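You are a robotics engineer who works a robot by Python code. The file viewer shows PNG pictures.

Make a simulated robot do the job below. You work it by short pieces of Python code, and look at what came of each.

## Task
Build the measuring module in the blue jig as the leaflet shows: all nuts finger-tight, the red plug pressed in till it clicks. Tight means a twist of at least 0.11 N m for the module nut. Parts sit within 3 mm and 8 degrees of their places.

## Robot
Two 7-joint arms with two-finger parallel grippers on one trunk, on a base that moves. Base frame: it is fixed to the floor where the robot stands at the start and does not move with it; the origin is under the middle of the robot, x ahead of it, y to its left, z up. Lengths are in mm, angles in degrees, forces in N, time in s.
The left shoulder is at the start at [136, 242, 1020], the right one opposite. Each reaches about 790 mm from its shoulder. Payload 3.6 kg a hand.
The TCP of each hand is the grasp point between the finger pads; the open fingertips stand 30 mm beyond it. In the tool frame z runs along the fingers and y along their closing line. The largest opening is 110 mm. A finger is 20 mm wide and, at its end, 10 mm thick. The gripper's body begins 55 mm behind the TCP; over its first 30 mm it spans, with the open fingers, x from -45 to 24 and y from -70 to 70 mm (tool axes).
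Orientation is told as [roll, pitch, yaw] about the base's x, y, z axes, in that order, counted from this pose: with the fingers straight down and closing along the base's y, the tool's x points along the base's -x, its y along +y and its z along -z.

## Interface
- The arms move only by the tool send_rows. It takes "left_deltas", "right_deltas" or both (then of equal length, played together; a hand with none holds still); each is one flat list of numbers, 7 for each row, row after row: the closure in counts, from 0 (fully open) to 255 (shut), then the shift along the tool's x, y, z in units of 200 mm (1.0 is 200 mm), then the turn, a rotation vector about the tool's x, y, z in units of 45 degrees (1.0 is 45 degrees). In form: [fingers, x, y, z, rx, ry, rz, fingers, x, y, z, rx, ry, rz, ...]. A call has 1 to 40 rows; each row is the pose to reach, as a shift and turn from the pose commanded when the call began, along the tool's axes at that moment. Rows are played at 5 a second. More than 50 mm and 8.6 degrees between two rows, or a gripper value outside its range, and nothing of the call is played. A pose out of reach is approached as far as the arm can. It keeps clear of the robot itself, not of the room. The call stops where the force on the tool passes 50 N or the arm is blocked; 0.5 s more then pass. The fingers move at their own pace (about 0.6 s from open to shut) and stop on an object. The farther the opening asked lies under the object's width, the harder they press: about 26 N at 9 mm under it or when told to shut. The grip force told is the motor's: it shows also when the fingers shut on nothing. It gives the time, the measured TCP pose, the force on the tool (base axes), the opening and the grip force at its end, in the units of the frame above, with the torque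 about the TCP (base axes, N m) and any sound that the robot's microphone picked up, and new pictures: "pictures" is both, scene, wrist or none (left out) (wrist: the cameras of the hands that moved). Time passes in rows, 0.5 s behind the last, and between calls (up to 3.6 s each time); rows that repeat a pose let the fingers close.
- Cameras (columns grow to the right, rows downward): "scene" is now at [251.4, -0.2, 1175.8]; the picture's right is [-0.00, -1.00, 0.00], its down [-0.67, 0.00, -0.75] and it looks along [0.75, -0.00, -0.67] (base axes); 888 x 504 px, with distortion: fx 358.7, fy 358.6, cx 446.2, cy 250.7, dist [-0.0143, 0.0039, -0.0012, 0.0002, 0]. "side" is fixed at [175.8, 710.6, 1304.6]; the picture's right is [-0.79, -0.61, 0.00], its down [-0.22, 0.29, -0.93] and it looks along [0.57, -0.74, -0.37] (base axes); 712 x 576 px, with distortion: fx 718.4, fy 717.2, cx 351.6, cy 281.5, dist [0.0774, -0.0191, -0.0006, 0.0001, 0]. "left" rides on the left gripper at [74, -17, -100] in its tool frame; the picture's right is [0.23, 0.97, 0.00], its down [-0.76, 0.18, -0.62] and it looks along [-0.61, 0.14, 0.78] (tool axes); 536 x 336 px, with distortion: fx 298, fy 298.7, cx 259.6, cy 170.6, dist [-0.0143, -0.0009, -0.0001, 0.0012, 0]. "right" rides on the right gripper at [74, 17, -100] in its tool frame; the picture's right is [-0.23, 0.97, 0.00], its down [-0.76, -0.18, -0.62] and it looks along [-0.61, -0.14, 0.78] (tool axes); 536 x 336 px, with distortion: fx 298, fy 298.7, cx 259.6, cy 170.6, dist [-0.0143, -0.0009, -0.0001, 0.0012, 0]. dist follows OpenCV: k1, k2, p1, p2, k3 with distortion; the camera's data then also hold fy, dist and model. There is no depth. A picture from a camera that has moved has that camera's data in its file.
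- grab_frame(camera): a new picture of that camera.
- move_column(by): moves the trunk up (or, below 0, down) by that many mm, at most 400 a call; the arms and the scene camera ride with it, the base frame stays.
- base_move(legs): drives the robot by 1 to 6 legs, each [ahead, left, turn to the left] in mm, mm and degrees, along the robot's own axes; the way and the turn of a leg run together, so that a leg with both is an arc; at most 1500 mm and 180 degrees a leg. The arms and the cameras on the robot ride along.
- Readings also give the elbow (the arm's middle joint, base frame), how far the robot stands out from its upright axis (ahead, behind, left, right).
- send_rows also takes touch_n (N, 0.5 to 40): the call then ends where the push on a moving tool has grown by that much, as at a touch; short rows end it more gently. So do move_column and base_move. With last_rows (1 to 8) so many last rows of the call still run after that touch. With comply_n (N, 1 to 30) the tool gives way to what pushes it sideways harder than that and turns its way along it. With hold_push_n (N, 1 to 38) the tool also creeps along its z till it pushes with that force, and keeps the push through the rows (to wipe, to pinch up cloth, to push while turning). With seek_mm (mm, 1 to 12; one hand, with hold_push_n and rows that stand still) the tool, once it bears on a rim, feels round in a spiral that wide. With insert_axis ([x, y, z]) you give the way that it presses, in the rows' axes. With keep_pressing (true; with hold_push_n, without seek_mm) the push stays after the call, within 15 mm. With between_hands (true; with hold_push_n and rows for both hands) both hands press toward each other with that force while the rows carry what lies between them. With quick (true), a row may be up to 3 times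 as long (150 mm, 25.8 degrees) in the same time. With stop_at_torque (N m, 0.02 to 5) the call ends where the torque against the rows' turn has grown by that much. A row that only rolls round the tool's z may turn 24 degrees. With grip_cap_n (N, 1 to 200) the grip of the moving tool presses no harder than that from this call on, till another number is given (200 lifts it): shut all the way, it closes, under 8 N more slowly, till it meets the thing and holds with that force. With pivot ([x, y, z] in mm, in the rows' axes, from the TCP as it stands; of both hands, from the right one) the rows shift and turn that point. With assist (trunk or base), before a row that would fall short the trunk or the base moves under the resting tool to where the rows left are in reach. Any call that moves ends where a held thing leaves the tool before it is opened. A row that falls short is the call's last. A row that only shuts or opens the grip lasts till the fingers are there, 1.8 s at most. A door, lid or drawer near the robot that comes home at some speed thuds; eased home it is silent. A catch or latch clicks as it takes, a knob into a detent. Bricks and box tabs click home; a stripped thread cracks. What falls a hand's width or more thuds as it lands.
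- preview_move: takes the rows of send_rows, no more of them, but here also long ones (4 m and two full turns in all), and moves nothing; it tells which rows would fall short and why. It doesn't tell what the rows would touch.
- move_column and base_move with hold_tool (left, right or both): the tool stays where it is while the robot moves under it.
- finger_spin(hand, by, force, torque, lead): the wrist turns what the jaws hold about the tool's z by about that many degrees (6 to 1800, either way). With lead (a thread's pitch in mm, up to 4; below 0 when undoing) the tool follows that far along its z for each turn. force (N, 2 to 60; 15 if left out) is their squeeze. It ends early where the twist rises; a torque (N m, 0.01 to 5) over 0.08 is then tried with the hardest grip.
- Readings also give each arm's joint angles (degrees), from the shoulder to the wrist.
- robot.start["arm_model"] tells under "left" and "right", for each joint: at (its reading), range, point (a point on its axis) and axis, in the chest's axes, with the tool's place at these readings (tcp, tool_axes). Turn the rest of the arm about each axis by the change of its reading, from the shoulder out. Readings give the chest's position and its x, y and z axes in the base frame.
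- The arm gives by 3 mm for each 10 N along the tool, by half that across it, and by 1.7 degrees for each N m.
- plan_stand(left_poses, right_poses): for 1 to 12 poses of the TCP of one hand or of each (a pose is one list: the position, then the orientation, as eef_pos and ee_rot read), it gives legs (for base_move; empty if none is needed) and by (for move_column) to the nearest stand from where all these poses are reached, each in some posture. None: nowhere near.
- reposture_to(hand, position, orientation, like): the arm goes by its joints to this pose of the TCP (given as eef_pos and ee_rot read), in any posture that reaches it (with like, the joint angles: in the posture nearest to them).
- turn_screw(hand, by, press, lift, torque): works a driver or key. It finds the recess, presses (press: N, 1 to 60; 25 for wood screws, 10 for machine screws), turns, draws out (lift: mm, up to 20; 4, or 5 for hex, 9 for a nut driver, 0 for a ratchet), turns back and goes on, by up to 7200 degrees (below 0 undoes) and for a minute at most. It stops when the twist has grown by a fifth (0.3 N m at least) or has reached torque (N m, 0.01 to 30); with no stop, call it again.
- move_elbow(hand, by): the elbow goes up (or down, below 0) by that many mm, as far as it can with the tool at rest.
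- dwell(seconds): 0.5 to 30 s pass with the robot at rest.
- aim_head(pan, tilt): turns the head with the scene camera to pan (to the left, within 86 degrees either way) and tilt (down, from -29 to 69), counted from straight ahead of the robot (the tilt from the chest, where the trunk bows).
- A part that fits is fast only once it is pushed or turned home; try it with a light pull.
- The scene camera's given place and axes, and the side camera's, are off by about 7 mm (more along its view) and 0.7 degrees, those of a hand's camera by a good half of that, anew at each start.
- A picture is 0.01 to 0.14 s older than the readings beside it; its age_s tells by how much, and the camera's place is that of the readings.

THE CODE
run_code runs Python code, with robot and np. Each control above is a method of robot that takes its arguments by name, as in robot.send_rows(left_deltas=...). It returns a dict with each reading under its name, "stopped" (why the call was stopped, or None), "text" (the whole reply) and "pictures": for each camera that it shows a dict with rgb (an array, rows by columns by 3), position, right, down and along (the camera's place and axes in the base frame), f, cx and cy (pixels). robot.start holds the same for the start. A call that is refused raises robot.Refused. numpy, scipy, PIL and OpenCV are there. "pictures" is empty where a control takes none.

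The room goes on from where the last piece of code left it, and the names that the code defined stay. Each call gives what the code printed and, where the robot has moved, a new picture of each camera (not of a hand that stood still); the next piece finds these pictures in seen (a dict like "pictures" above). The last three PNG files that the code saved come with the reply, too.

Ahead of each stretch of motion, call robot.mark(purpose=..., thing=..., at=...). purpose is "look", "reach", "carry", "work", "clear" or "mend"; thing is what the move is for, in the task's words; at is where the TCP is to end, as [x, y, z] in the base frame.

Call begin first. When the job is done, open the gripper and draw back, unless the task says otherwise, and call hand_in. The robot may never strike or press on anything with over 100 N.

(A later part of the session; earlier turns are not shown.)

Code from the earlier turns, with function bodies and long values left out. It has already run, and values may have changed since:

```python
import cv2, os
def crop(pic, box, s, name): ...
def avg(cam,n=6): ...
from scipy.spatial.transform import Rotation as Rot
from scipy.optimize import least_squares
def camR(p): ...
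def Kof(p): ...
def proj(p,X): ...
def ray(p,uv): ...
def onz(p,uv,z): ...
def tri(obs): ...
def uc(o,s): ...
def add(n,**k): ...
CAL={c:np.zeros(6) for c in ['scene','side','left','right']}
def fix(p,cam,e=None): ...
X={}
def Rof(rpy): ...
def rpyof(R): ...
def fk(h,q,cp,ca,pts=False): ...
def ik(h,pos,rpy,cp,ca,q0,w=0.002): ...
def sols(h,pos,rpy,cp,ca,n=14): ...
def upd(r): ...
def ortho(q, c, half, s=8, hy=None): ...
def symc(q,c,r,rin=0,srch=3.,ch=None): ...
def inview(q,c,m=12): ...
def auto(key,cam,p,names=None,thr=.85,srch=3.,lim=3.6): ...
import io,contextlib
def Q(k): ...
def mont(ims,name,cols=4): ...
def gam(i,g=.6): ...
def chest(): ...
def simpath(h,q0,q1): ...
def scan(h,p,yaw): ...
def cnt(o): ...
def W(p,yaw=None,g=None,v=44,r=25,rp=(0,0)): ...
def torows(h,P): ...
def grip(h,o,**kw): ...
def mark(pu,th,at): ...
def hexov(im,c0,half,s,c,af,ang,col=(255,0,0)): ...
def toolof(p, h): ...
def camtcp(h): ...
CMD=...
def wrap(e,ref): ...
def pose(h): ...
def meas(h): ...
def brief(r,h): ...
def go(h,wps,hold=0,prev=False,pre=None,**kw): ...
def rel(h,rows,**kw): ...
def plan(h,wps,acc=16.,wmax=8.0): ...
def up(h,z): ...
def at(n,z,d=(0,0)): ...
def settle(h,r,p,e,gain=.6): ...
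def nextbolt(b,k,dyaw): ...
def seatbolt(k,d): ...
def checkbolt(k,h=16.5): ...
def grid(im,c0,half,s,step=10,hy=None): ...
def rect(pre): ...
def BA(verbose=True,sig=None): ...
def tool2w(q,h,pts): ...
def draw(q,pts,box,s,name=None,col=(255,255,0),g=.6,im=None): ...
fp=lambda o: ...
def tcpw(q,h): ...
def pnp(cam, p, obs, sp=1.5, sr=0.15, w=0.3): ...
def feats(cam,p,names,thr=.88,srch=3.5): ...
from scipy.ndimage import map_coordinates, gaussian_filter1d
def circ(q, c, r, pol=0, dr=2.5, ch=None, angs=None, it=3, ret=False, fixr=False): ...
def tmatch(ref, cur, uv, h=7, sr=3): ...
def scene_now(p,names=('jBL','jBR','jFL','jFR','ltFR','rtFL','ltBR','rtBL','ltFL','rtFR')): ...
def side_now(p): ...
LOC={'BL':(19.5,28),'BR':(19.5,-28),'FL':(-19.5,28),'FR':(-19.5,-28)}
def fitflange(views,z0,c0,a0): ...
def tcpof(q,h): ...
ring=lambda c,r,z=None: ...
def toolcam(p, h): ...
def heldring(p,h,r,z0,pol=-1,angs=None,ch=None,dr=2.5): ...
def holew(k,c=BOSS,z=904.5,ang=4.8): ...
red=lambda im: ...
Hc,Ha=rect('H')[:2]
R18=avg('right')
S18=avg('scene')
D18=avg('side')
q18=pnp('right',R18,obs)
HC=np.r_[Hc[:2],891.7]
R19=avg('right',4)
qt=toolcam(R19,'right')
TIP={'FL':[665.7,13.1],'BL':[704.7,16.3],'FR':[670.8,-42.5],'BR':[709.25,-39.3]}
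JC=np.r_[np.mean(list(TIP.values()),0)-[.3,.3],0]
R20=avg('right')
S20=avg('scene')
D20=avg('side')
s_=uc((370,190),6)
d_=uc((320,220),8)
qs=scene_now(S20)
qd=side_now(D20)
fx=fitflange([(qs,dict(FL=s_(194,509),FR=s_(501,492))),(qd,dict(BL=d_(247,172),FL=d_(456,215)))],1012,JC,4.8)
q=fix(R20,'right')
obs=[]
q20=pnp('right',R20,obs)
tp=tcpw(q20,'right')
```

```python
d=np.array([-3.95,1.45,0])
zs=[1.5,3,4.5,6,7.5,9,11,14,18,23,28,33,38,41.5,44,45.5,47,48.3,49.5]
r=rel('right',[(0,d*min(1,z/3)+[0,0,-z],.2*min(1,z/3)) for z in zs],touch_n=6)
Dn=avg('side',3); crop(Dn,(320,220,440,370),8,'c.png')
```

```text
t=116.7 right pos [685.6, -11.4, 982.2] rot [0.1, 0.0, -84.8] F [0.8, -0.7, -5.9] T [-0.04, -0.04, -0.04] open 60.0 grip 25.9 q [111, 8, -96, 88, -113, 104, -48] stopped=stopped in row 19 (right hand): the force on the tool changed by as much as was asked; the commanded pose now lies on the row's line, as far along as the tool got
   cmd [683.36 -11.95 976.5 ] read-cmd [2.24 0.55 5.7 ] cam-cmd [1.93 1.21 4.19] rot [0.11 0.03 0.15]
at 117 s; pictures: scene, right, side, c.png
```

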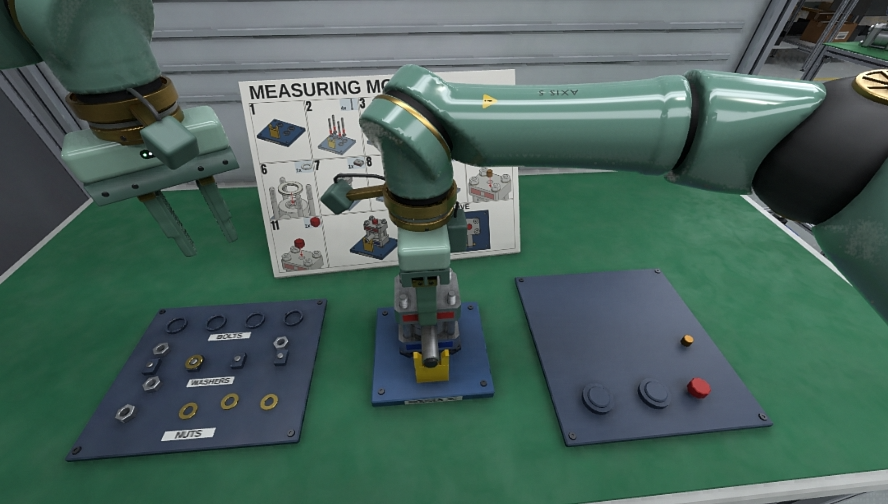

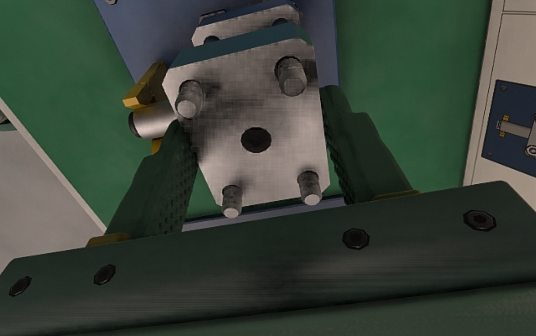

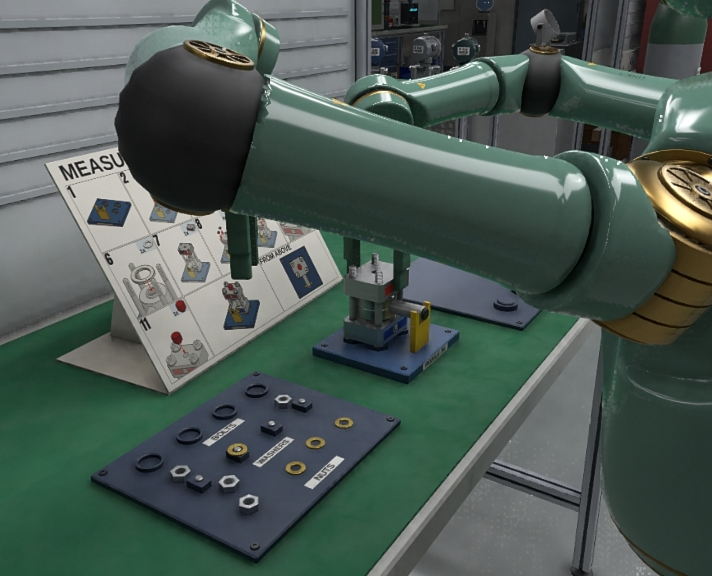

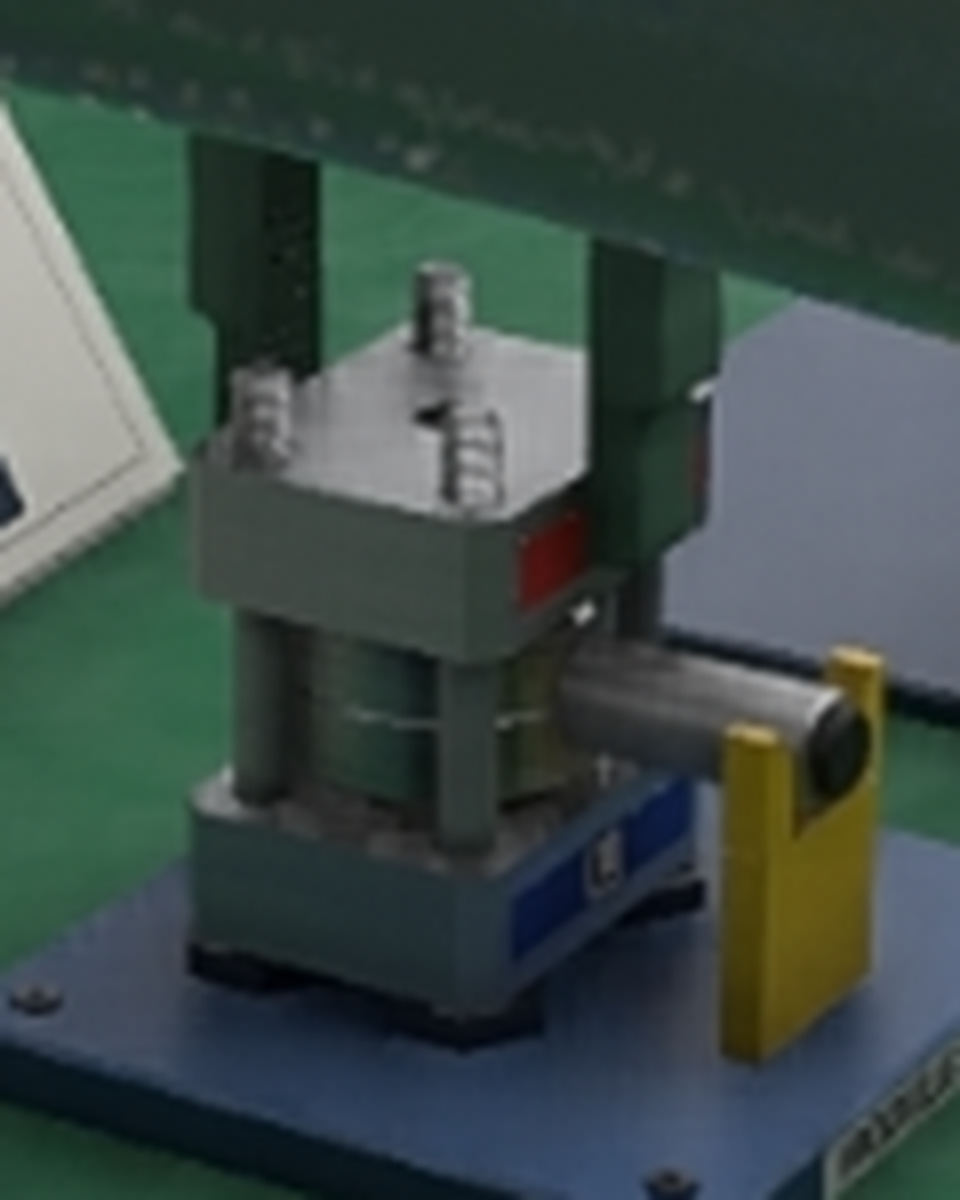

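```python
R21=avg('right')
mark('clear','H flange',[677,-330,1030])
grip('right',70)
r=go('right',[W(up('right',1040),-85,70,r=22,v=35),W([677,-330,1030],-85,30)])
S21=avg('scene'); D21=avg('side')
qs=scene_now(S21); qd=side_now(D21)
HH=np.r_[JC[:2],966.7]
c,s=symc(qs,HH,9); c2,s2=symc(qd,HH,7); print(c,s,c2,s2)
crop(S21,(385,255,475,380),9,'b.png'); crop(D21,(330,240,450,360),8,'c.png'); crop(R21,(140,20,360,240),4.5,'a.png')
```

```text
t=117.6 right pos [684.1, -10.8, 981.0] rot [0.0, 0.0, -84.9] F [-0.6, -0.4, 0.1] T [-0.01, 0.0, -0.01] open 70.0 grip 0.1 q [111, 8, -96, 88, -113, 104, -48] stopped=None
   cmd [685.45 -11.07 981.45] read-cmd [-1.35  0.27 -0.45] cam-cmd [-0.78  0.63 -0.54] rot [-0.08  0.   -0.06]
t=120.7 right pos [677.2, -330.2, 1027.7] rot [-0.1, 0.0, -85.5] F [0.8, 0.3, -0.7] T [0.02, 0.02, 0.01] open 30.1 grip 0.1 q [125, 59, -105, 110, -113, 111, -81] stopped=None
   cmd [ 677. -330. 1030.] read-cmd [ 0.2 -0.2 -2.3] cam-cmd [-0.42 -1.91 -2.51] rot [-0.07  0.09 -0.49]
scene refs 7 0.14
[686.73 -12.78 966.7 ] 0.990308403968811 [689.5  -10.82 966.7 ] 0.8284788727760315
at 121 s; pictures: scene, right, side, b.png, c.png, a.png
```

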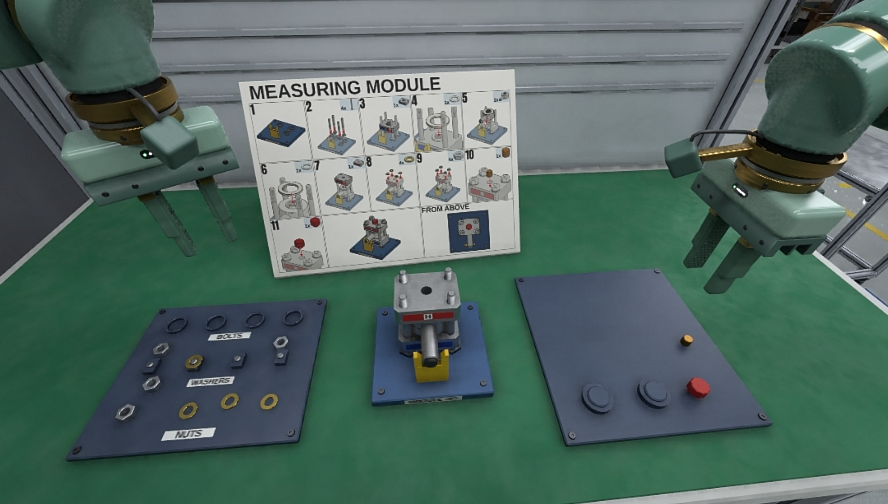

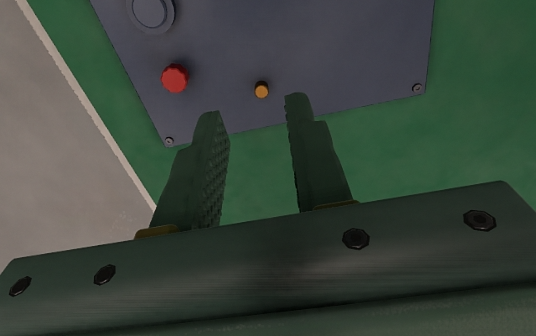

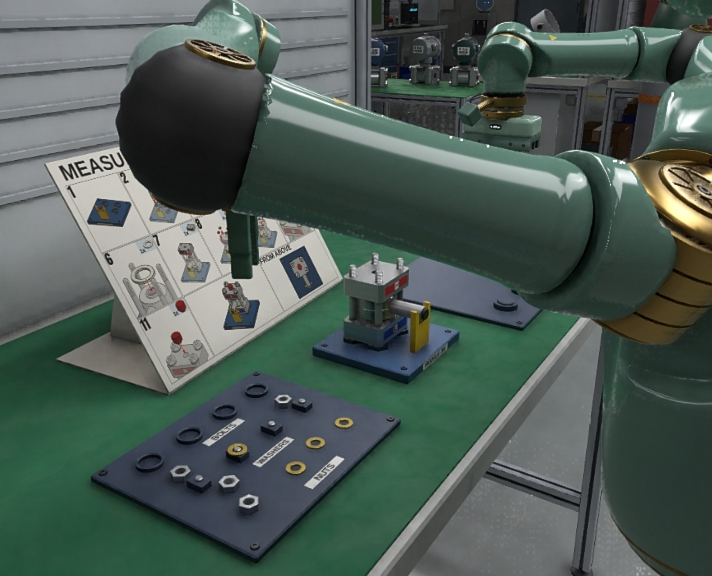

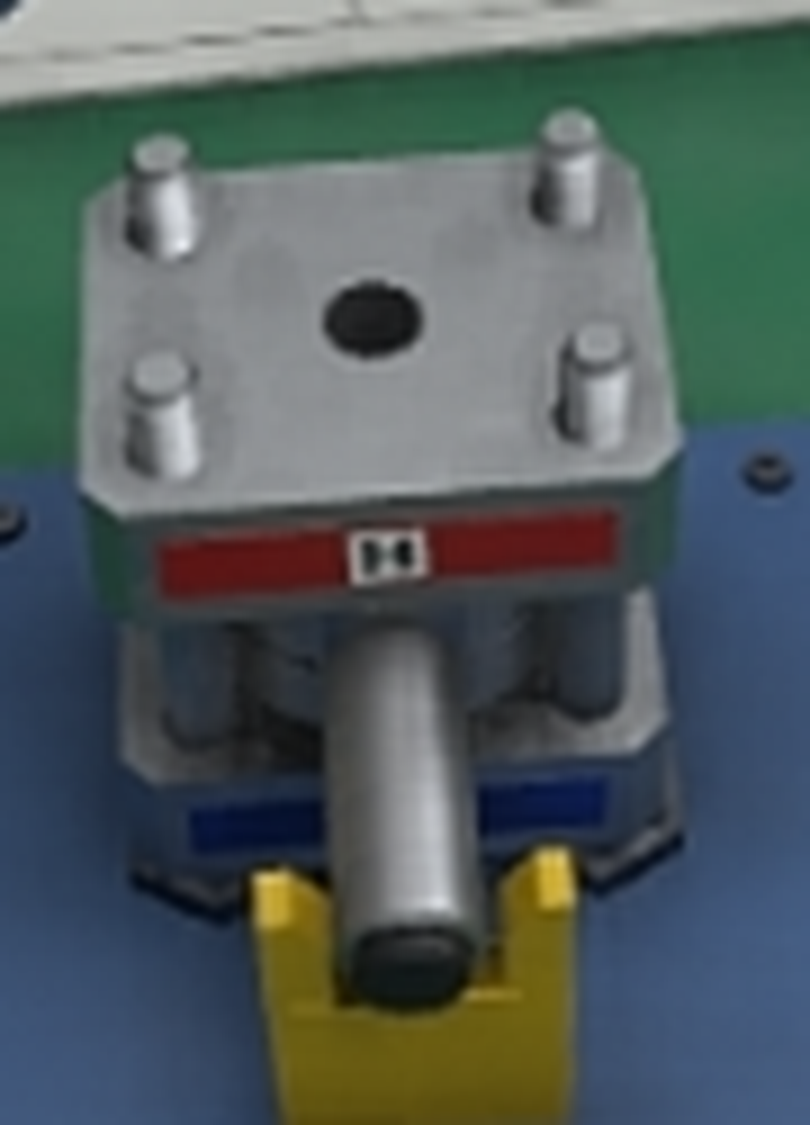

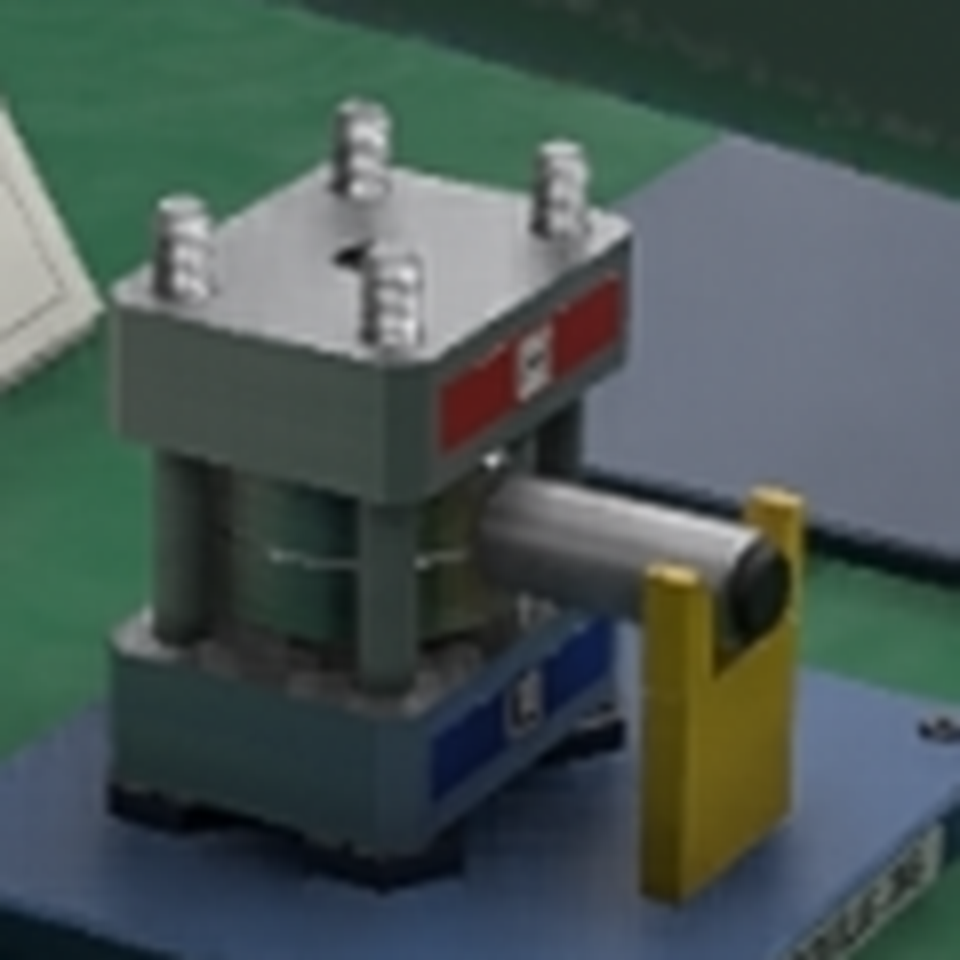

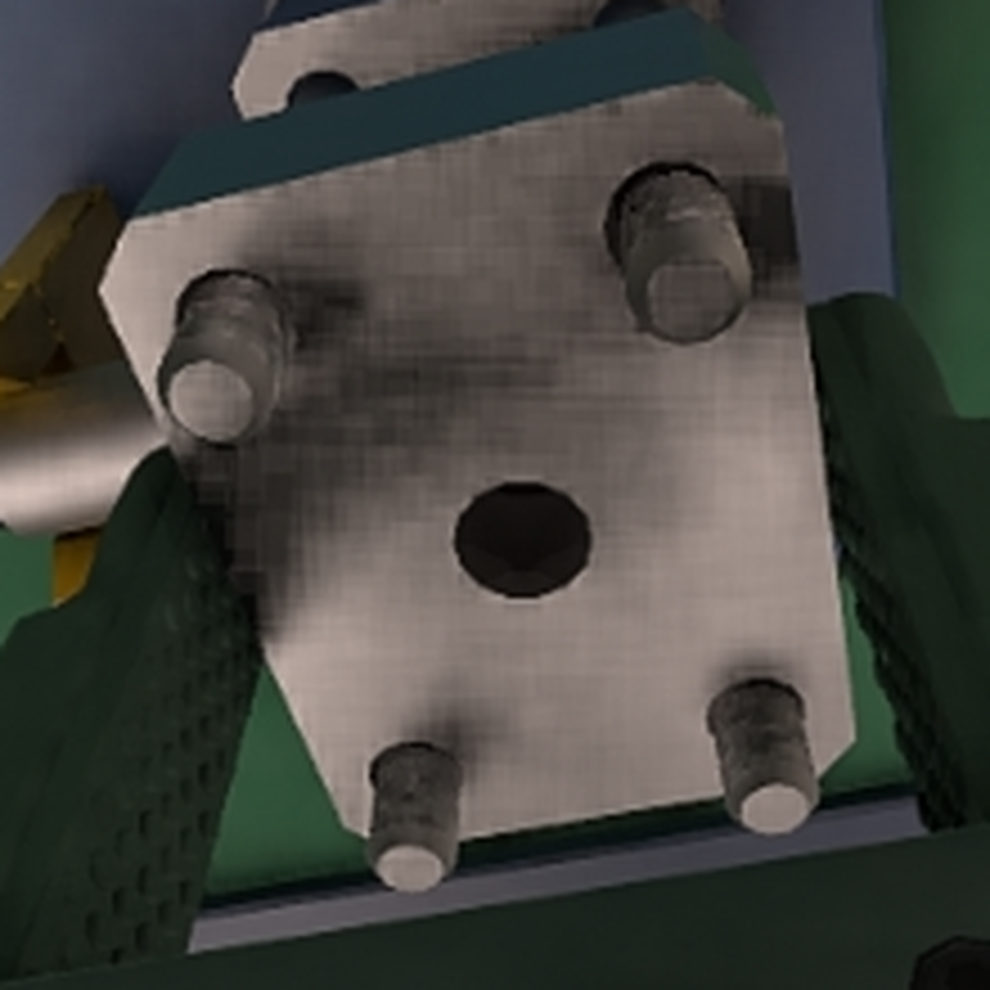

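```python
HH=np.array([686.9,-12.8,966.7])
q=fix(R21,'right'); c,rr,i=circ(q,HH,6.8,1); q21=pnp('right',R21,[(HH,proj(q,c)[0])]); a=uc((140,20),4.5)
for k,v in dict(FL=(211,400),BL=(691,299),FR=(410,868),BR=(775,807)).items():
    c=onz(q21,a(*v),980.9); c2,rr,i=circ(q21,c,3.45,0,dr=.7); print(k,c2,round(rr,2),i,c2[:2]-TIP[k])
mark('reach','washer',at('w4',897))
r=go('left',[W(at('w4',990),35,34,r=40),W(at('w4',920),35,34,v=25)])
L7=avg('left'); crop(L7,(100,0,420,240),4.5,'a.png')
yel=lambda im: (im[...,0]+im[...,1])/2-im[...,2]
q=fix(L7,'left')
for n in('w4','w3'): print(n,circ(q,X[n],10.5,-1,ch=yel),circ(q,X[n],5.4,1,ch=yel),X[n])
```

```text
pnp right [ 0.93  0.56  0.07 -0.01  0.02  0.  ] res [[0.0, 0.0]]
FL [665.41  13.05 980.9 ] 3.4 0.9166666666666666 [-0.29 -0.05]
BL [704.43  16.03 980.9 ] 3.61 0.5833333333333334 [-0.27 -0.27]
FR [670.51 -42.57 980.9 ] 3.48 1.0 [-0.29 -0.07]
BR [709.02 -39.25 980.9 ] 3.43 0.95 [-0.23  0.05]
t=122.6 left pos [592.8, 178.1, 919.1] rot [-0.1, -0.2, 35.1] F [0.0, -0.2, -0.4] T [0.03, 0.02, 0.0] open 33.8 grip 0.1 q [110, 55, -107, 132, -121, 95, -97] stopped=None
   cmd [593.33 177.69 920.  ] read-cmd [-0.53  0.41 -0.9 ] cam-cmd [ 0.21 -0.84 -0.9 ] rot [-0.24 -0.1   0.06]
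w4 (array([592.86, 177.01, 869.73]), np.float64(9.9846079329468), np.float64(0.9833333333333333)) (array([592.79, 177.01, 869.73]), np.float64(5.175395610936093), np.float64(1.0)) [593.33 177.69 869.73]
w3 (array([592.88, 226.58, 869.73]), np.float64(10.725087953851753), np.float64(0.3)) (array([593.52, 225.45, 869.73]), np.float64(6.133892069416483), np.float64(0.45)) [593.71 225.78 869.73]
at 123 s; pictures: scene, left, side, a.png
```

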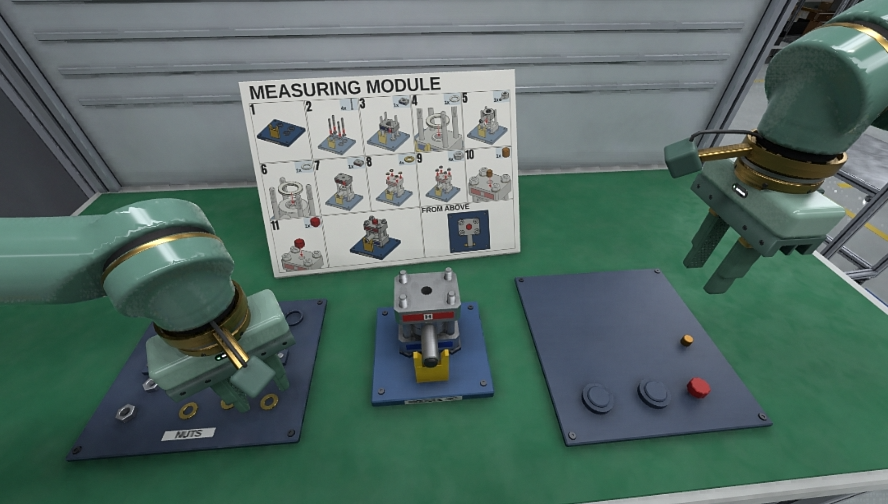

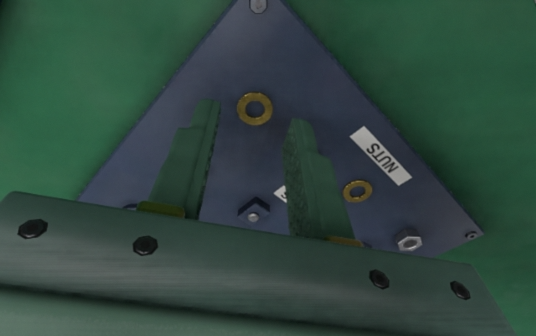

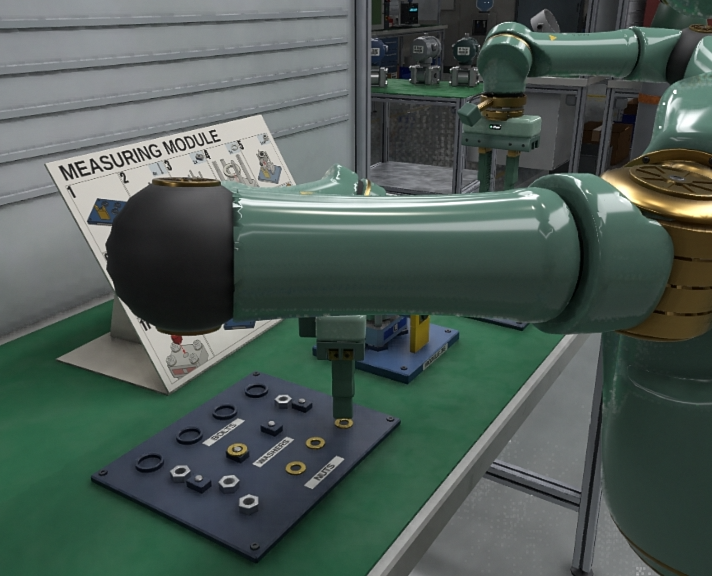

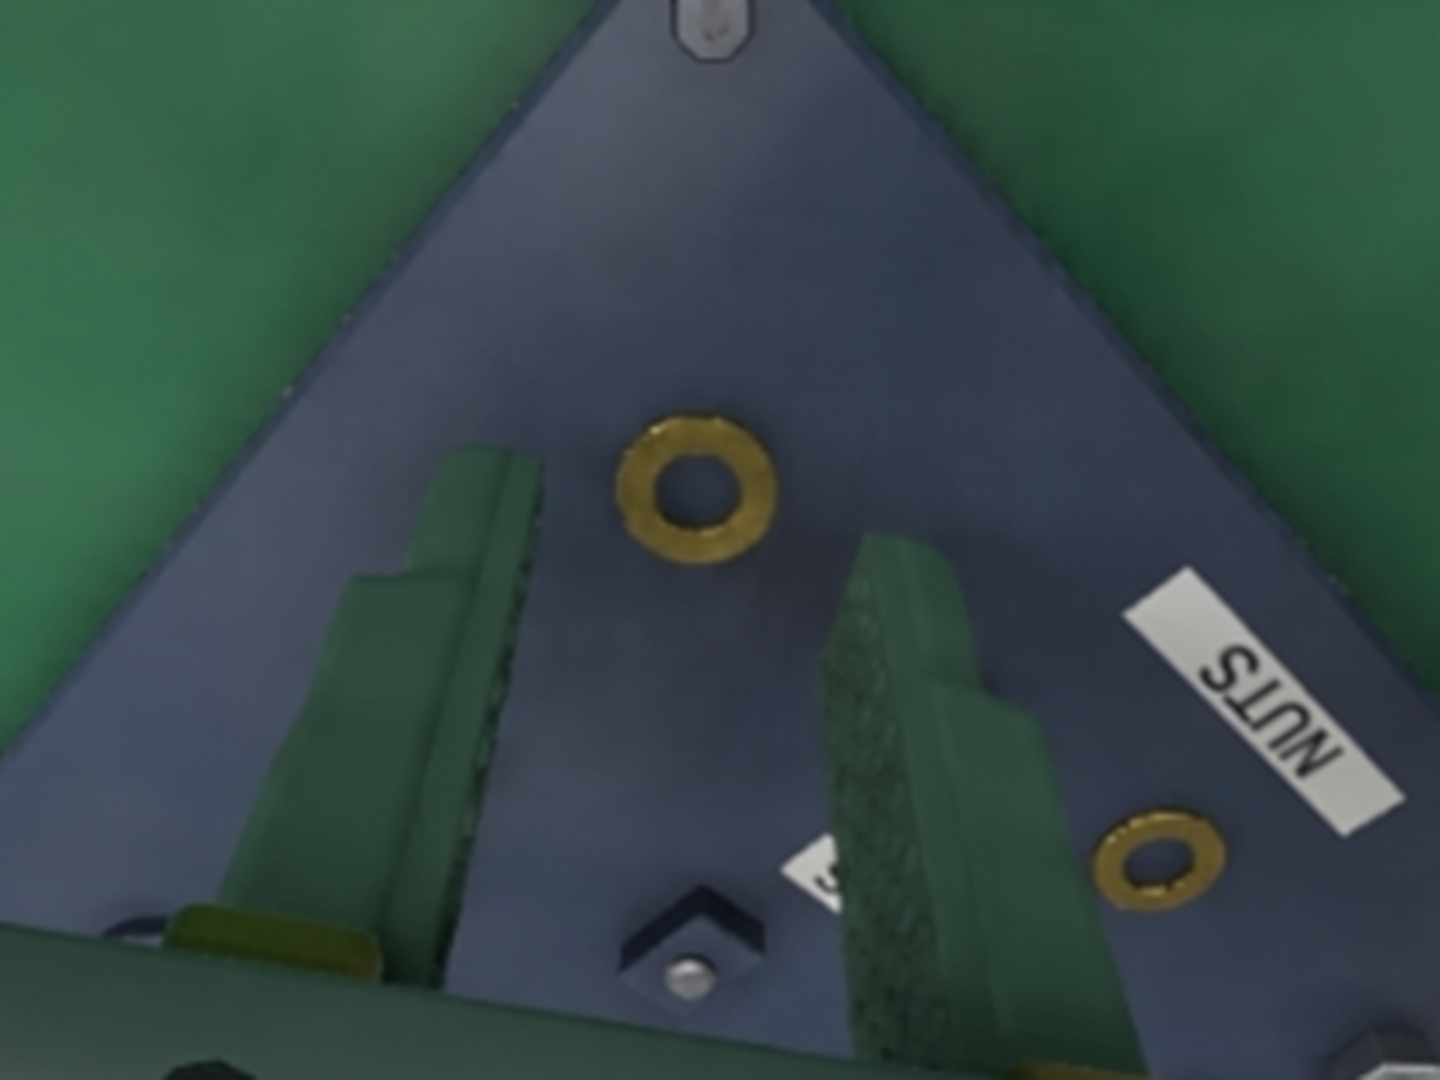

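```python
TIP={'FL':[665.5,13.05],'BL':[704.5,16.2],'FR':[670.6,-42.55],'BR':[709.1,-39.25]}
def pinch_washer(n,q,zend=894.5):
    c,rr,i=circ(q,X[n],10,-1,ch=yel,dr=3.5); tp=tcpw(q,'left'); print(n,'washer',c,round(rr,2),i,'tcp',tp)
    assert i>.6 and abs(rr-10)<.5
    CMD['left'][0]=tp[0]
    go('left',[W(np.r_[c[:2],902],35,28,v=5,r=1),W(np.r_[c[:2],zend],35,28,v=1.5)],touch_n=2)
    return grip('left',13)
r=pinch_washer('w4',q)
L8=avg('left',4); crop(L8,(190,60,330,180),8,'a.png')
heldring(L8,'left',10,-28,ch=yel)
```

```text
w4 washer [592.86 177.01 869.73] 9.98 0.95 tcp (array([593.45, 176.98, 919.1 ]), array([-0.38, -0.01, 35.02]))
t=124.8 left pos [592.6, 177.0, 897.7] rot [0.0, -0.1, 35.1] F [-0.6, -1.6, 1.4] T [0.03, 0.02, -0.01] open 28.3 grip 0.0 q [107, 55, -108, 131, -124, 93, -96] stopped=stopped in row 8 (left hand): the force on the tool changed by as much as was asked; the commanded pose now lies on the row's line, as far along as the tool got
   cmd [592.86 177.01 894.5 ] read-cmd [-0.26 -0.01  3.2 ] cam-cmd [ 1.08 -0.44  3.42] rot [-0.14 -0.05  0.1 ]
t=125.6 left pos [592.7, 177.1, 898.2] rot [0.0, 0.0, 35.1] F [-0.2, -0.5, 0.2] T [-0.01, 0.01, -0.03] open 19.0 grip 15.9 q [107, 55, -108, 131, -124, 93, -96] stopped=None
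   cmd [593.27 176.79 897.81] read-cmd [-0.57  0.31  0.39] cam-cmd [ 0.64 -0.11  0.6 ] rot [ 0.05  0.07 -0.01]
held at z0 [ -0.86  -0.28 -28.  ] r 10.05 0.68 by size [ -1.2   -0.34 -27.43]
at 126 s; pictures: scene, left, side, a.png
```

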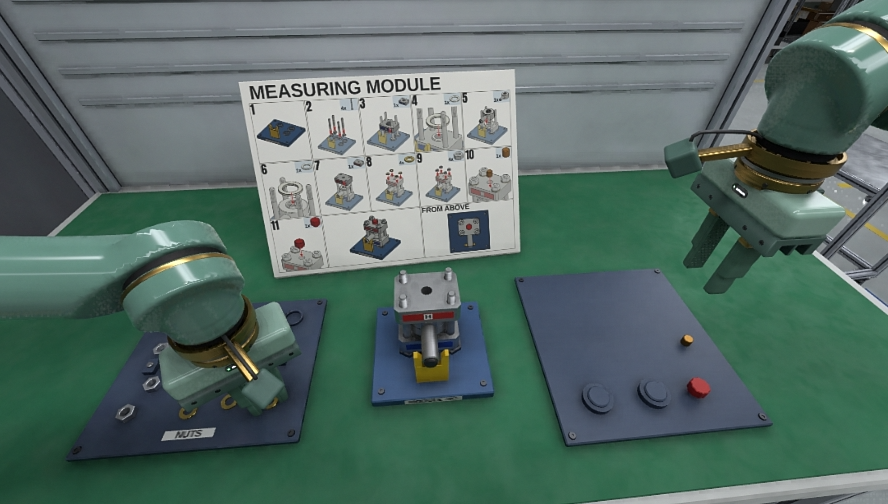

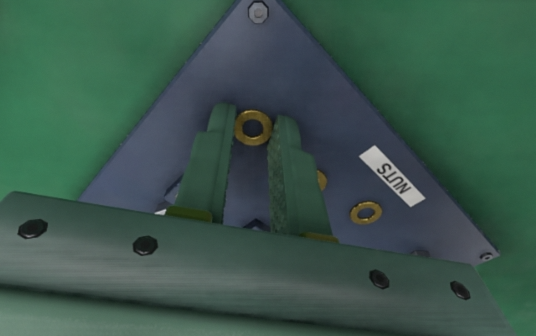

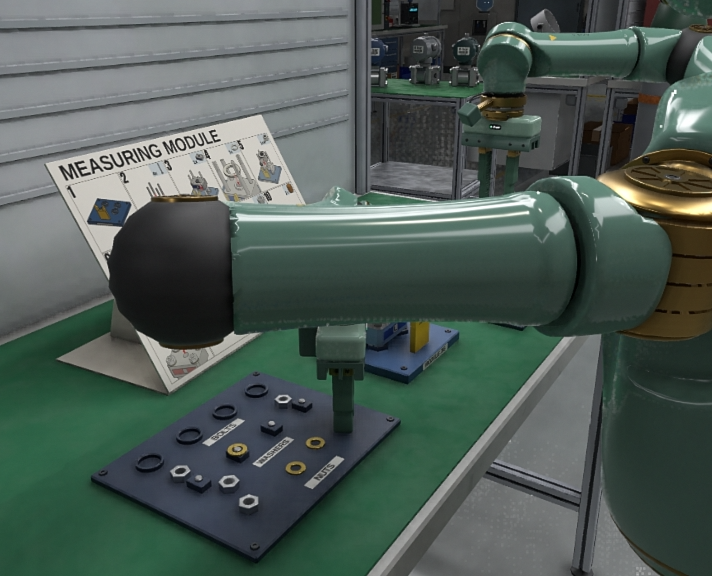

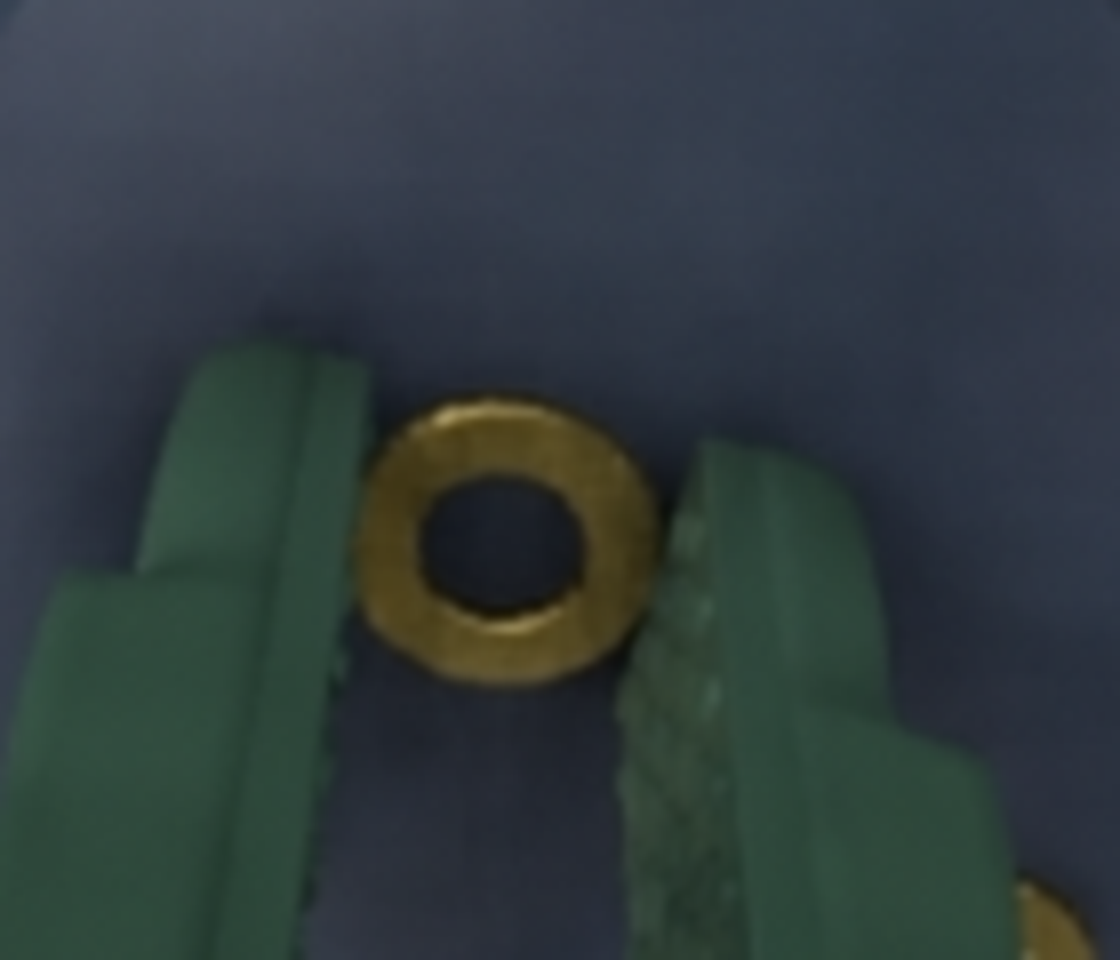

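```python
def carry_to(k,thing,zh,yaw,zt=1040):
    mark('carry',thing,np.r_[TIP[k],997])
    return go('left',[W(up('left',zt-5),None,r=55,v=40),W(np.r_[TIP[k],zt],yaw,r=18),W(np.r_[TIP[k],zh],yaw,v=14)])
r=carry_to('BR','washer',1016,35)
L9=avg('left'); crop(L9,(150,0,400,200),5.5,'a.png')
Dn=avg('side',4); crop(Dn,(330,225,430,315),10,'c.png')
Sn=avg('scene',4); crop(Sn,(385,225,485,325),9,'b.png')
heldring(L9,'left',10,-28,ch=yel)
```

```text
t=128.3 left pos [707.5, -39.8, 1015.6] rot [0.0, 0.0, 35.1] F [-0.5, 0.4, -0.8] T [0.02, 0.02, 0.01] open 19.0 grip 15.2 q [116, 9, -98, 85, -108, 104, -104] stopped=None
   cmd [ 709.1   -39.25 1016.  ] read-cmd [-1.6  -0.55 -0.4 ] cam-cmd [-0.48 -0.22 -1.16] rot [-0.06  0.05  0.07]
held at z0 [ -0.88  -0.31 -28.  ] r 10.0 0.7 by size [ -0.9   -0.31 -27.96]
at 128 s; pictures: scene, left, side, a.png, c.png, b.png
```

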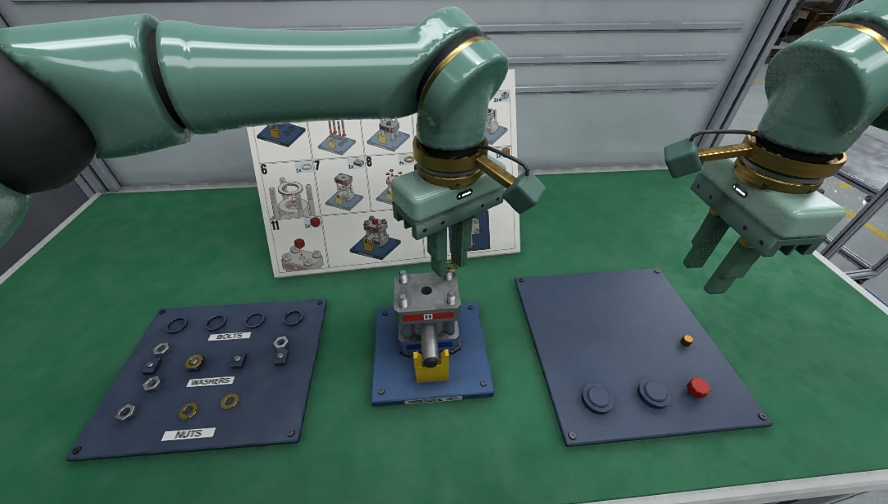

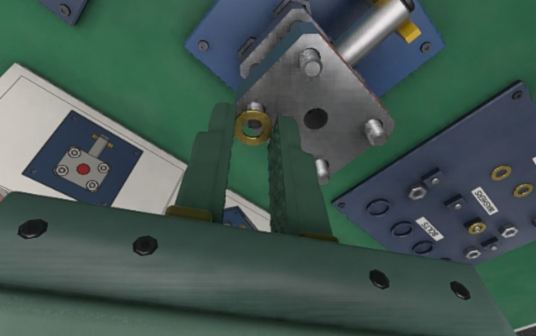

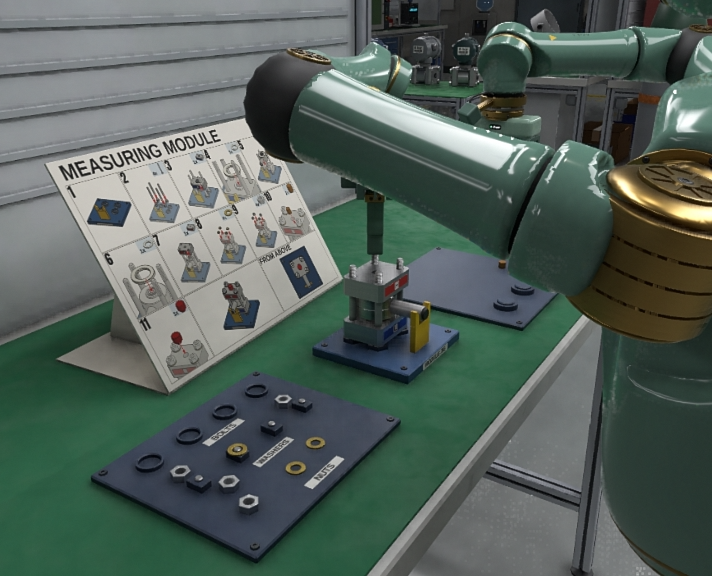

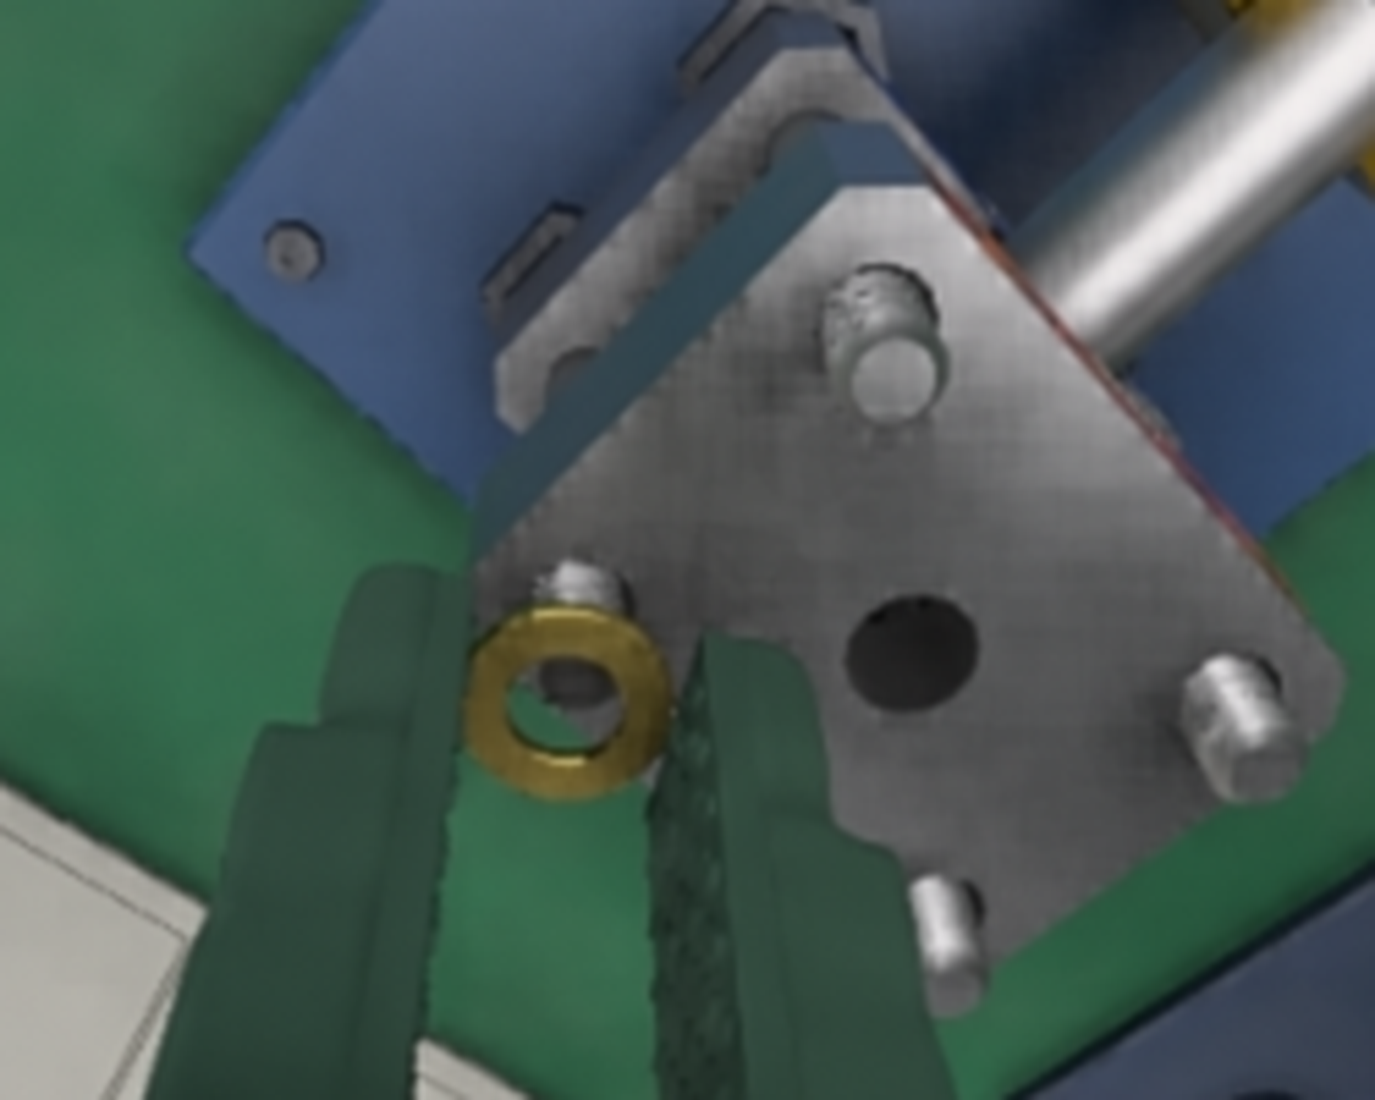

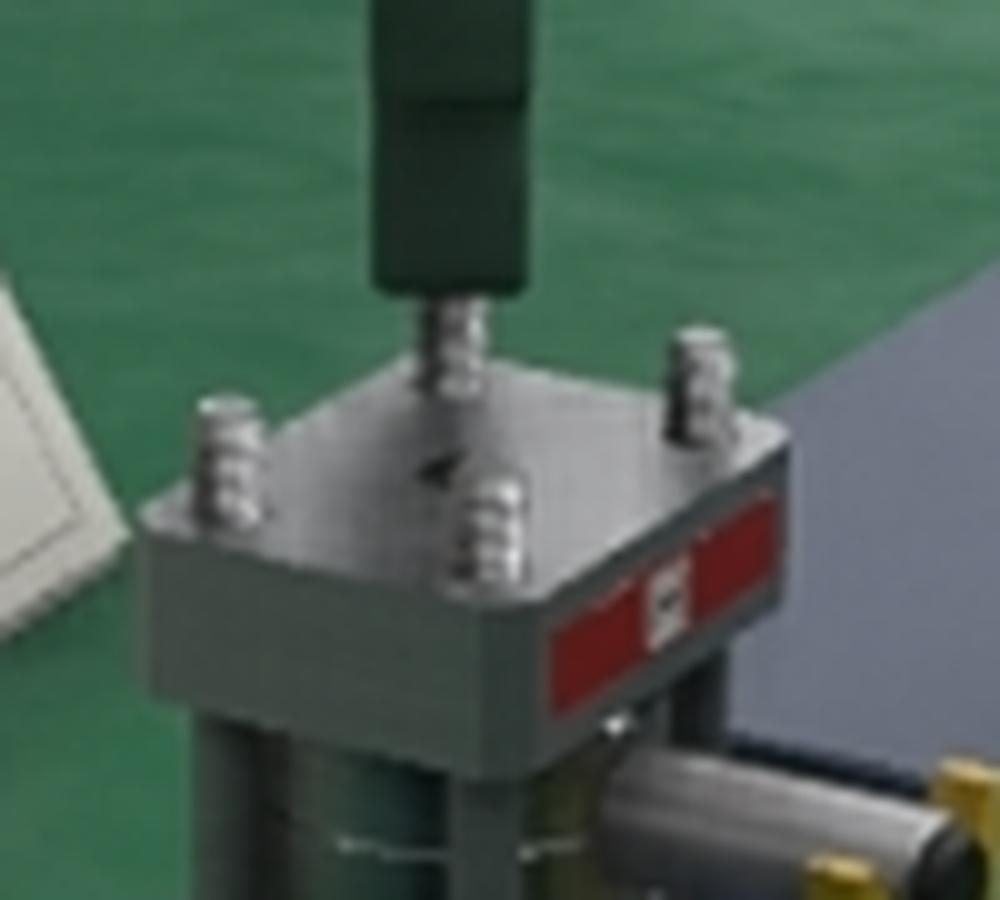

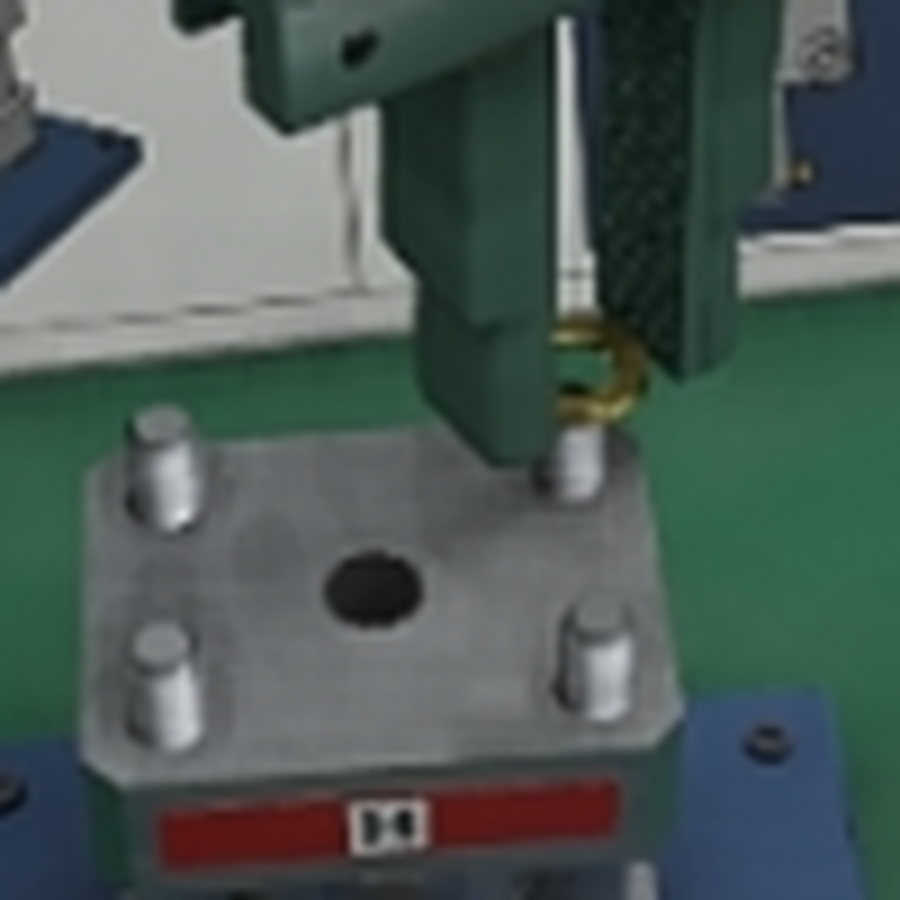

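```python
def outline(c=HH,ang=4.85,a=30,b=39,ch=5,step=2.):
    V=np.array([(a,b-ch),(a,-b+ch),(a-ch,-b),(-a+ch,-b),(-a,-b+ch),(-a,b-ch),(-a+ch,b),(a-ch,b)],float); P_=[];N_=[]
    for i in range(8):
        p,q_=V[i],V[(i+1)%8]; L=np.linalg.norm(q_-p); t=(q_-p)/L; n=np.array([-t[1],t[0]])
        for s in np.arange(1.5,L-1.4,step): P_.append(p+t*s); N_.append(n)
    Rz=Rot.from_euler('z',ang,degrees=True).as_matrix()[:2,:2]
    P_=np.array(P_)@Rz.T+c[:2]; N_=np.array(N_)@Rz.T
    return np.c_[P_,np.full(len(P_),c[2])],np.c_[N_,np.zeros(len(N_))]
def circpts(c,r,n=30):
    A=np.linspace(0,2*np.pi,n,endpoint=False); N_=np.c_[np.cos(A),np.sin(A),0*A]; return np.array(c)+r*N_,N_
def fingermask(p,h,o,held=11):
    qt=toolcam(p,h); m=np.zeros(p['rgb'].shape[:2],np.uint8)
    for sg in(-1,1):
        pts=[[x,sg*y,z] for x in(-11.5,11.5) for y,z in((o/2-1,-31),(o/2+11,-31),(o/2+18,-11),(o/2+22,45),(o/2-1,45))]
        cv2.fillConvexPoly(m,cv2.convexHull(proj(qt,pts).astype(np.int32)),1)
    cv2.fillConvexPoly(m,cv2.convexHull(proj(qt,[[-24,-90,54],[-24,90,54],[40,-90,54],[40,90,54]]).astype(np.int32)),1)
    if held: cv2.fillConvexPoly(m,cv2.convexHull(proj(qt,np.r_[circpts([0,0,-31],held+1.5)[0],circpts([0,0,-20],held+1.5)[0]]).astype(np.int32)),1)
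    return m
def locmod(p,h,o,tips=('FL','BL','FR','BR'),held=11,hole=True,show='a.png'):
    parts=[outline()]+([circpts(HH,6.82,50)] if hole else [])+[circpts(np.r_[TIP[k],980.9],3.45,20) for k in tips]
    P_=np.concatenate([a for a,b in parts]); N_=np.concatenate([b for a,b in parts])
    im=p['rgb'].astype(float); m=fingermask(p,h,o,held); e=np.zeros(6)
    if hole:
        q=fix(p,h); c,rr,i=circ(q,HH,6.82,1,dr=3)
        if i>.6:
            with contextlib.redirect_stdout(io.StringIO()): q2=pnp(h,p,[(HH,proj(q,c)[0])],sr=.05)
            e[:3]=camR(p)@(q2['position']-q['position'])
    for dr in(1.6,1.,.7,.6):
        q=fix(p,h,CAL[h]+e); rs=np.arange(-dr,dr,.04); G_=P_[:,None]+rs[None,:,None]*N_[:,None]; uv=proj(q,G_.reshape(-1,3))
        g=np.sqrt(sum(gaussian_filter1d(map_coordinates(im[...,j],[uv[:,1],uv[:,0]],order=3,mode='nearest').reshape(len(P_),-1),4,axis=1,order=1,mode='nearest')**2 for j in range(3)))
        k=g.argmax(1); u0=proj(q,P_); ins=(u0[:,0]>2)&(u0[:,0]<533)&(u0[:,1]>2)&(u0[:,1]<333)
        ok=ins&(k>1)&(k<len(rs)-2)&(g.max(1)>.6); ok[ins]&=m[u0[ins,1].astype(int),u0[ins,0].astype(int)]==0
        ue=proj(q,P_+rs[k][:,None]*N_); T_=np.c_[-N_[:,1],N_[:,0],N_[:,2]]; t=proj(q,P_+.1*T_)-u0; t/=np.linalg.norm(t,axis=1,keepdims=True); n=np.c_[-t[:,1],t[:,0]]
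        f=lambda e: np.r_[((proj(fix(p,h,CAL[h]+e),P_[ok])-ue[ok])*n[ok]).sum(1)/.35,e[:3]/1.5,e[3:]/.1]
        s=least_squares(f,e,loss='cauchy'); e=s.x
    q=fix(p,h,CAL[h]+e); print('locmod',e,'n',ok.sum(),'med',np.median(np.abs(s.fun[:-6])*.35).round(2))
    if show:
        u=proj(q,P_); c=u.mean(0); box=(int(c[0]-125),max(0,int(c[1]-100)),int(c[0]+125),max(0,int(c[1]-100))+200)
        im_=draw(q,P_[ok],box,5,g=.8); draw(q,P_[~ok],box,5,show,col=(255,0,0),im=im_)
    return q
def heldw(q,h,c):
    tp=tcpw(q,h); return tp[0]+Rof(tp[1])@(Rof([0,0,0]).T@np.array(c)),tp
q9=locmod(L9,'left',19); wc,tp=heldw(q9,'left',[-.9,-.31,-28]); print(tp,wc,np.array(TIP['BR'])-wc[:2])
print('scene check',onz(scene_now(Sn),uc((385,225),9)(574,370),wc[2]))
```

```text
locmod [-1.16  2.47 -0.07  0.67 -0.06  0.21] n 156 med 0.13
(array([ 709.96,  -39.68, 1015.54]), array([-0.2 ,  0.76, 34.83])) [709.15 -40.74 987.55] [-0.05  1.49]
scene refs 7 0.14
scene check [707.92 -39.88 987.55]
at 128 s; pictures: a.png
```

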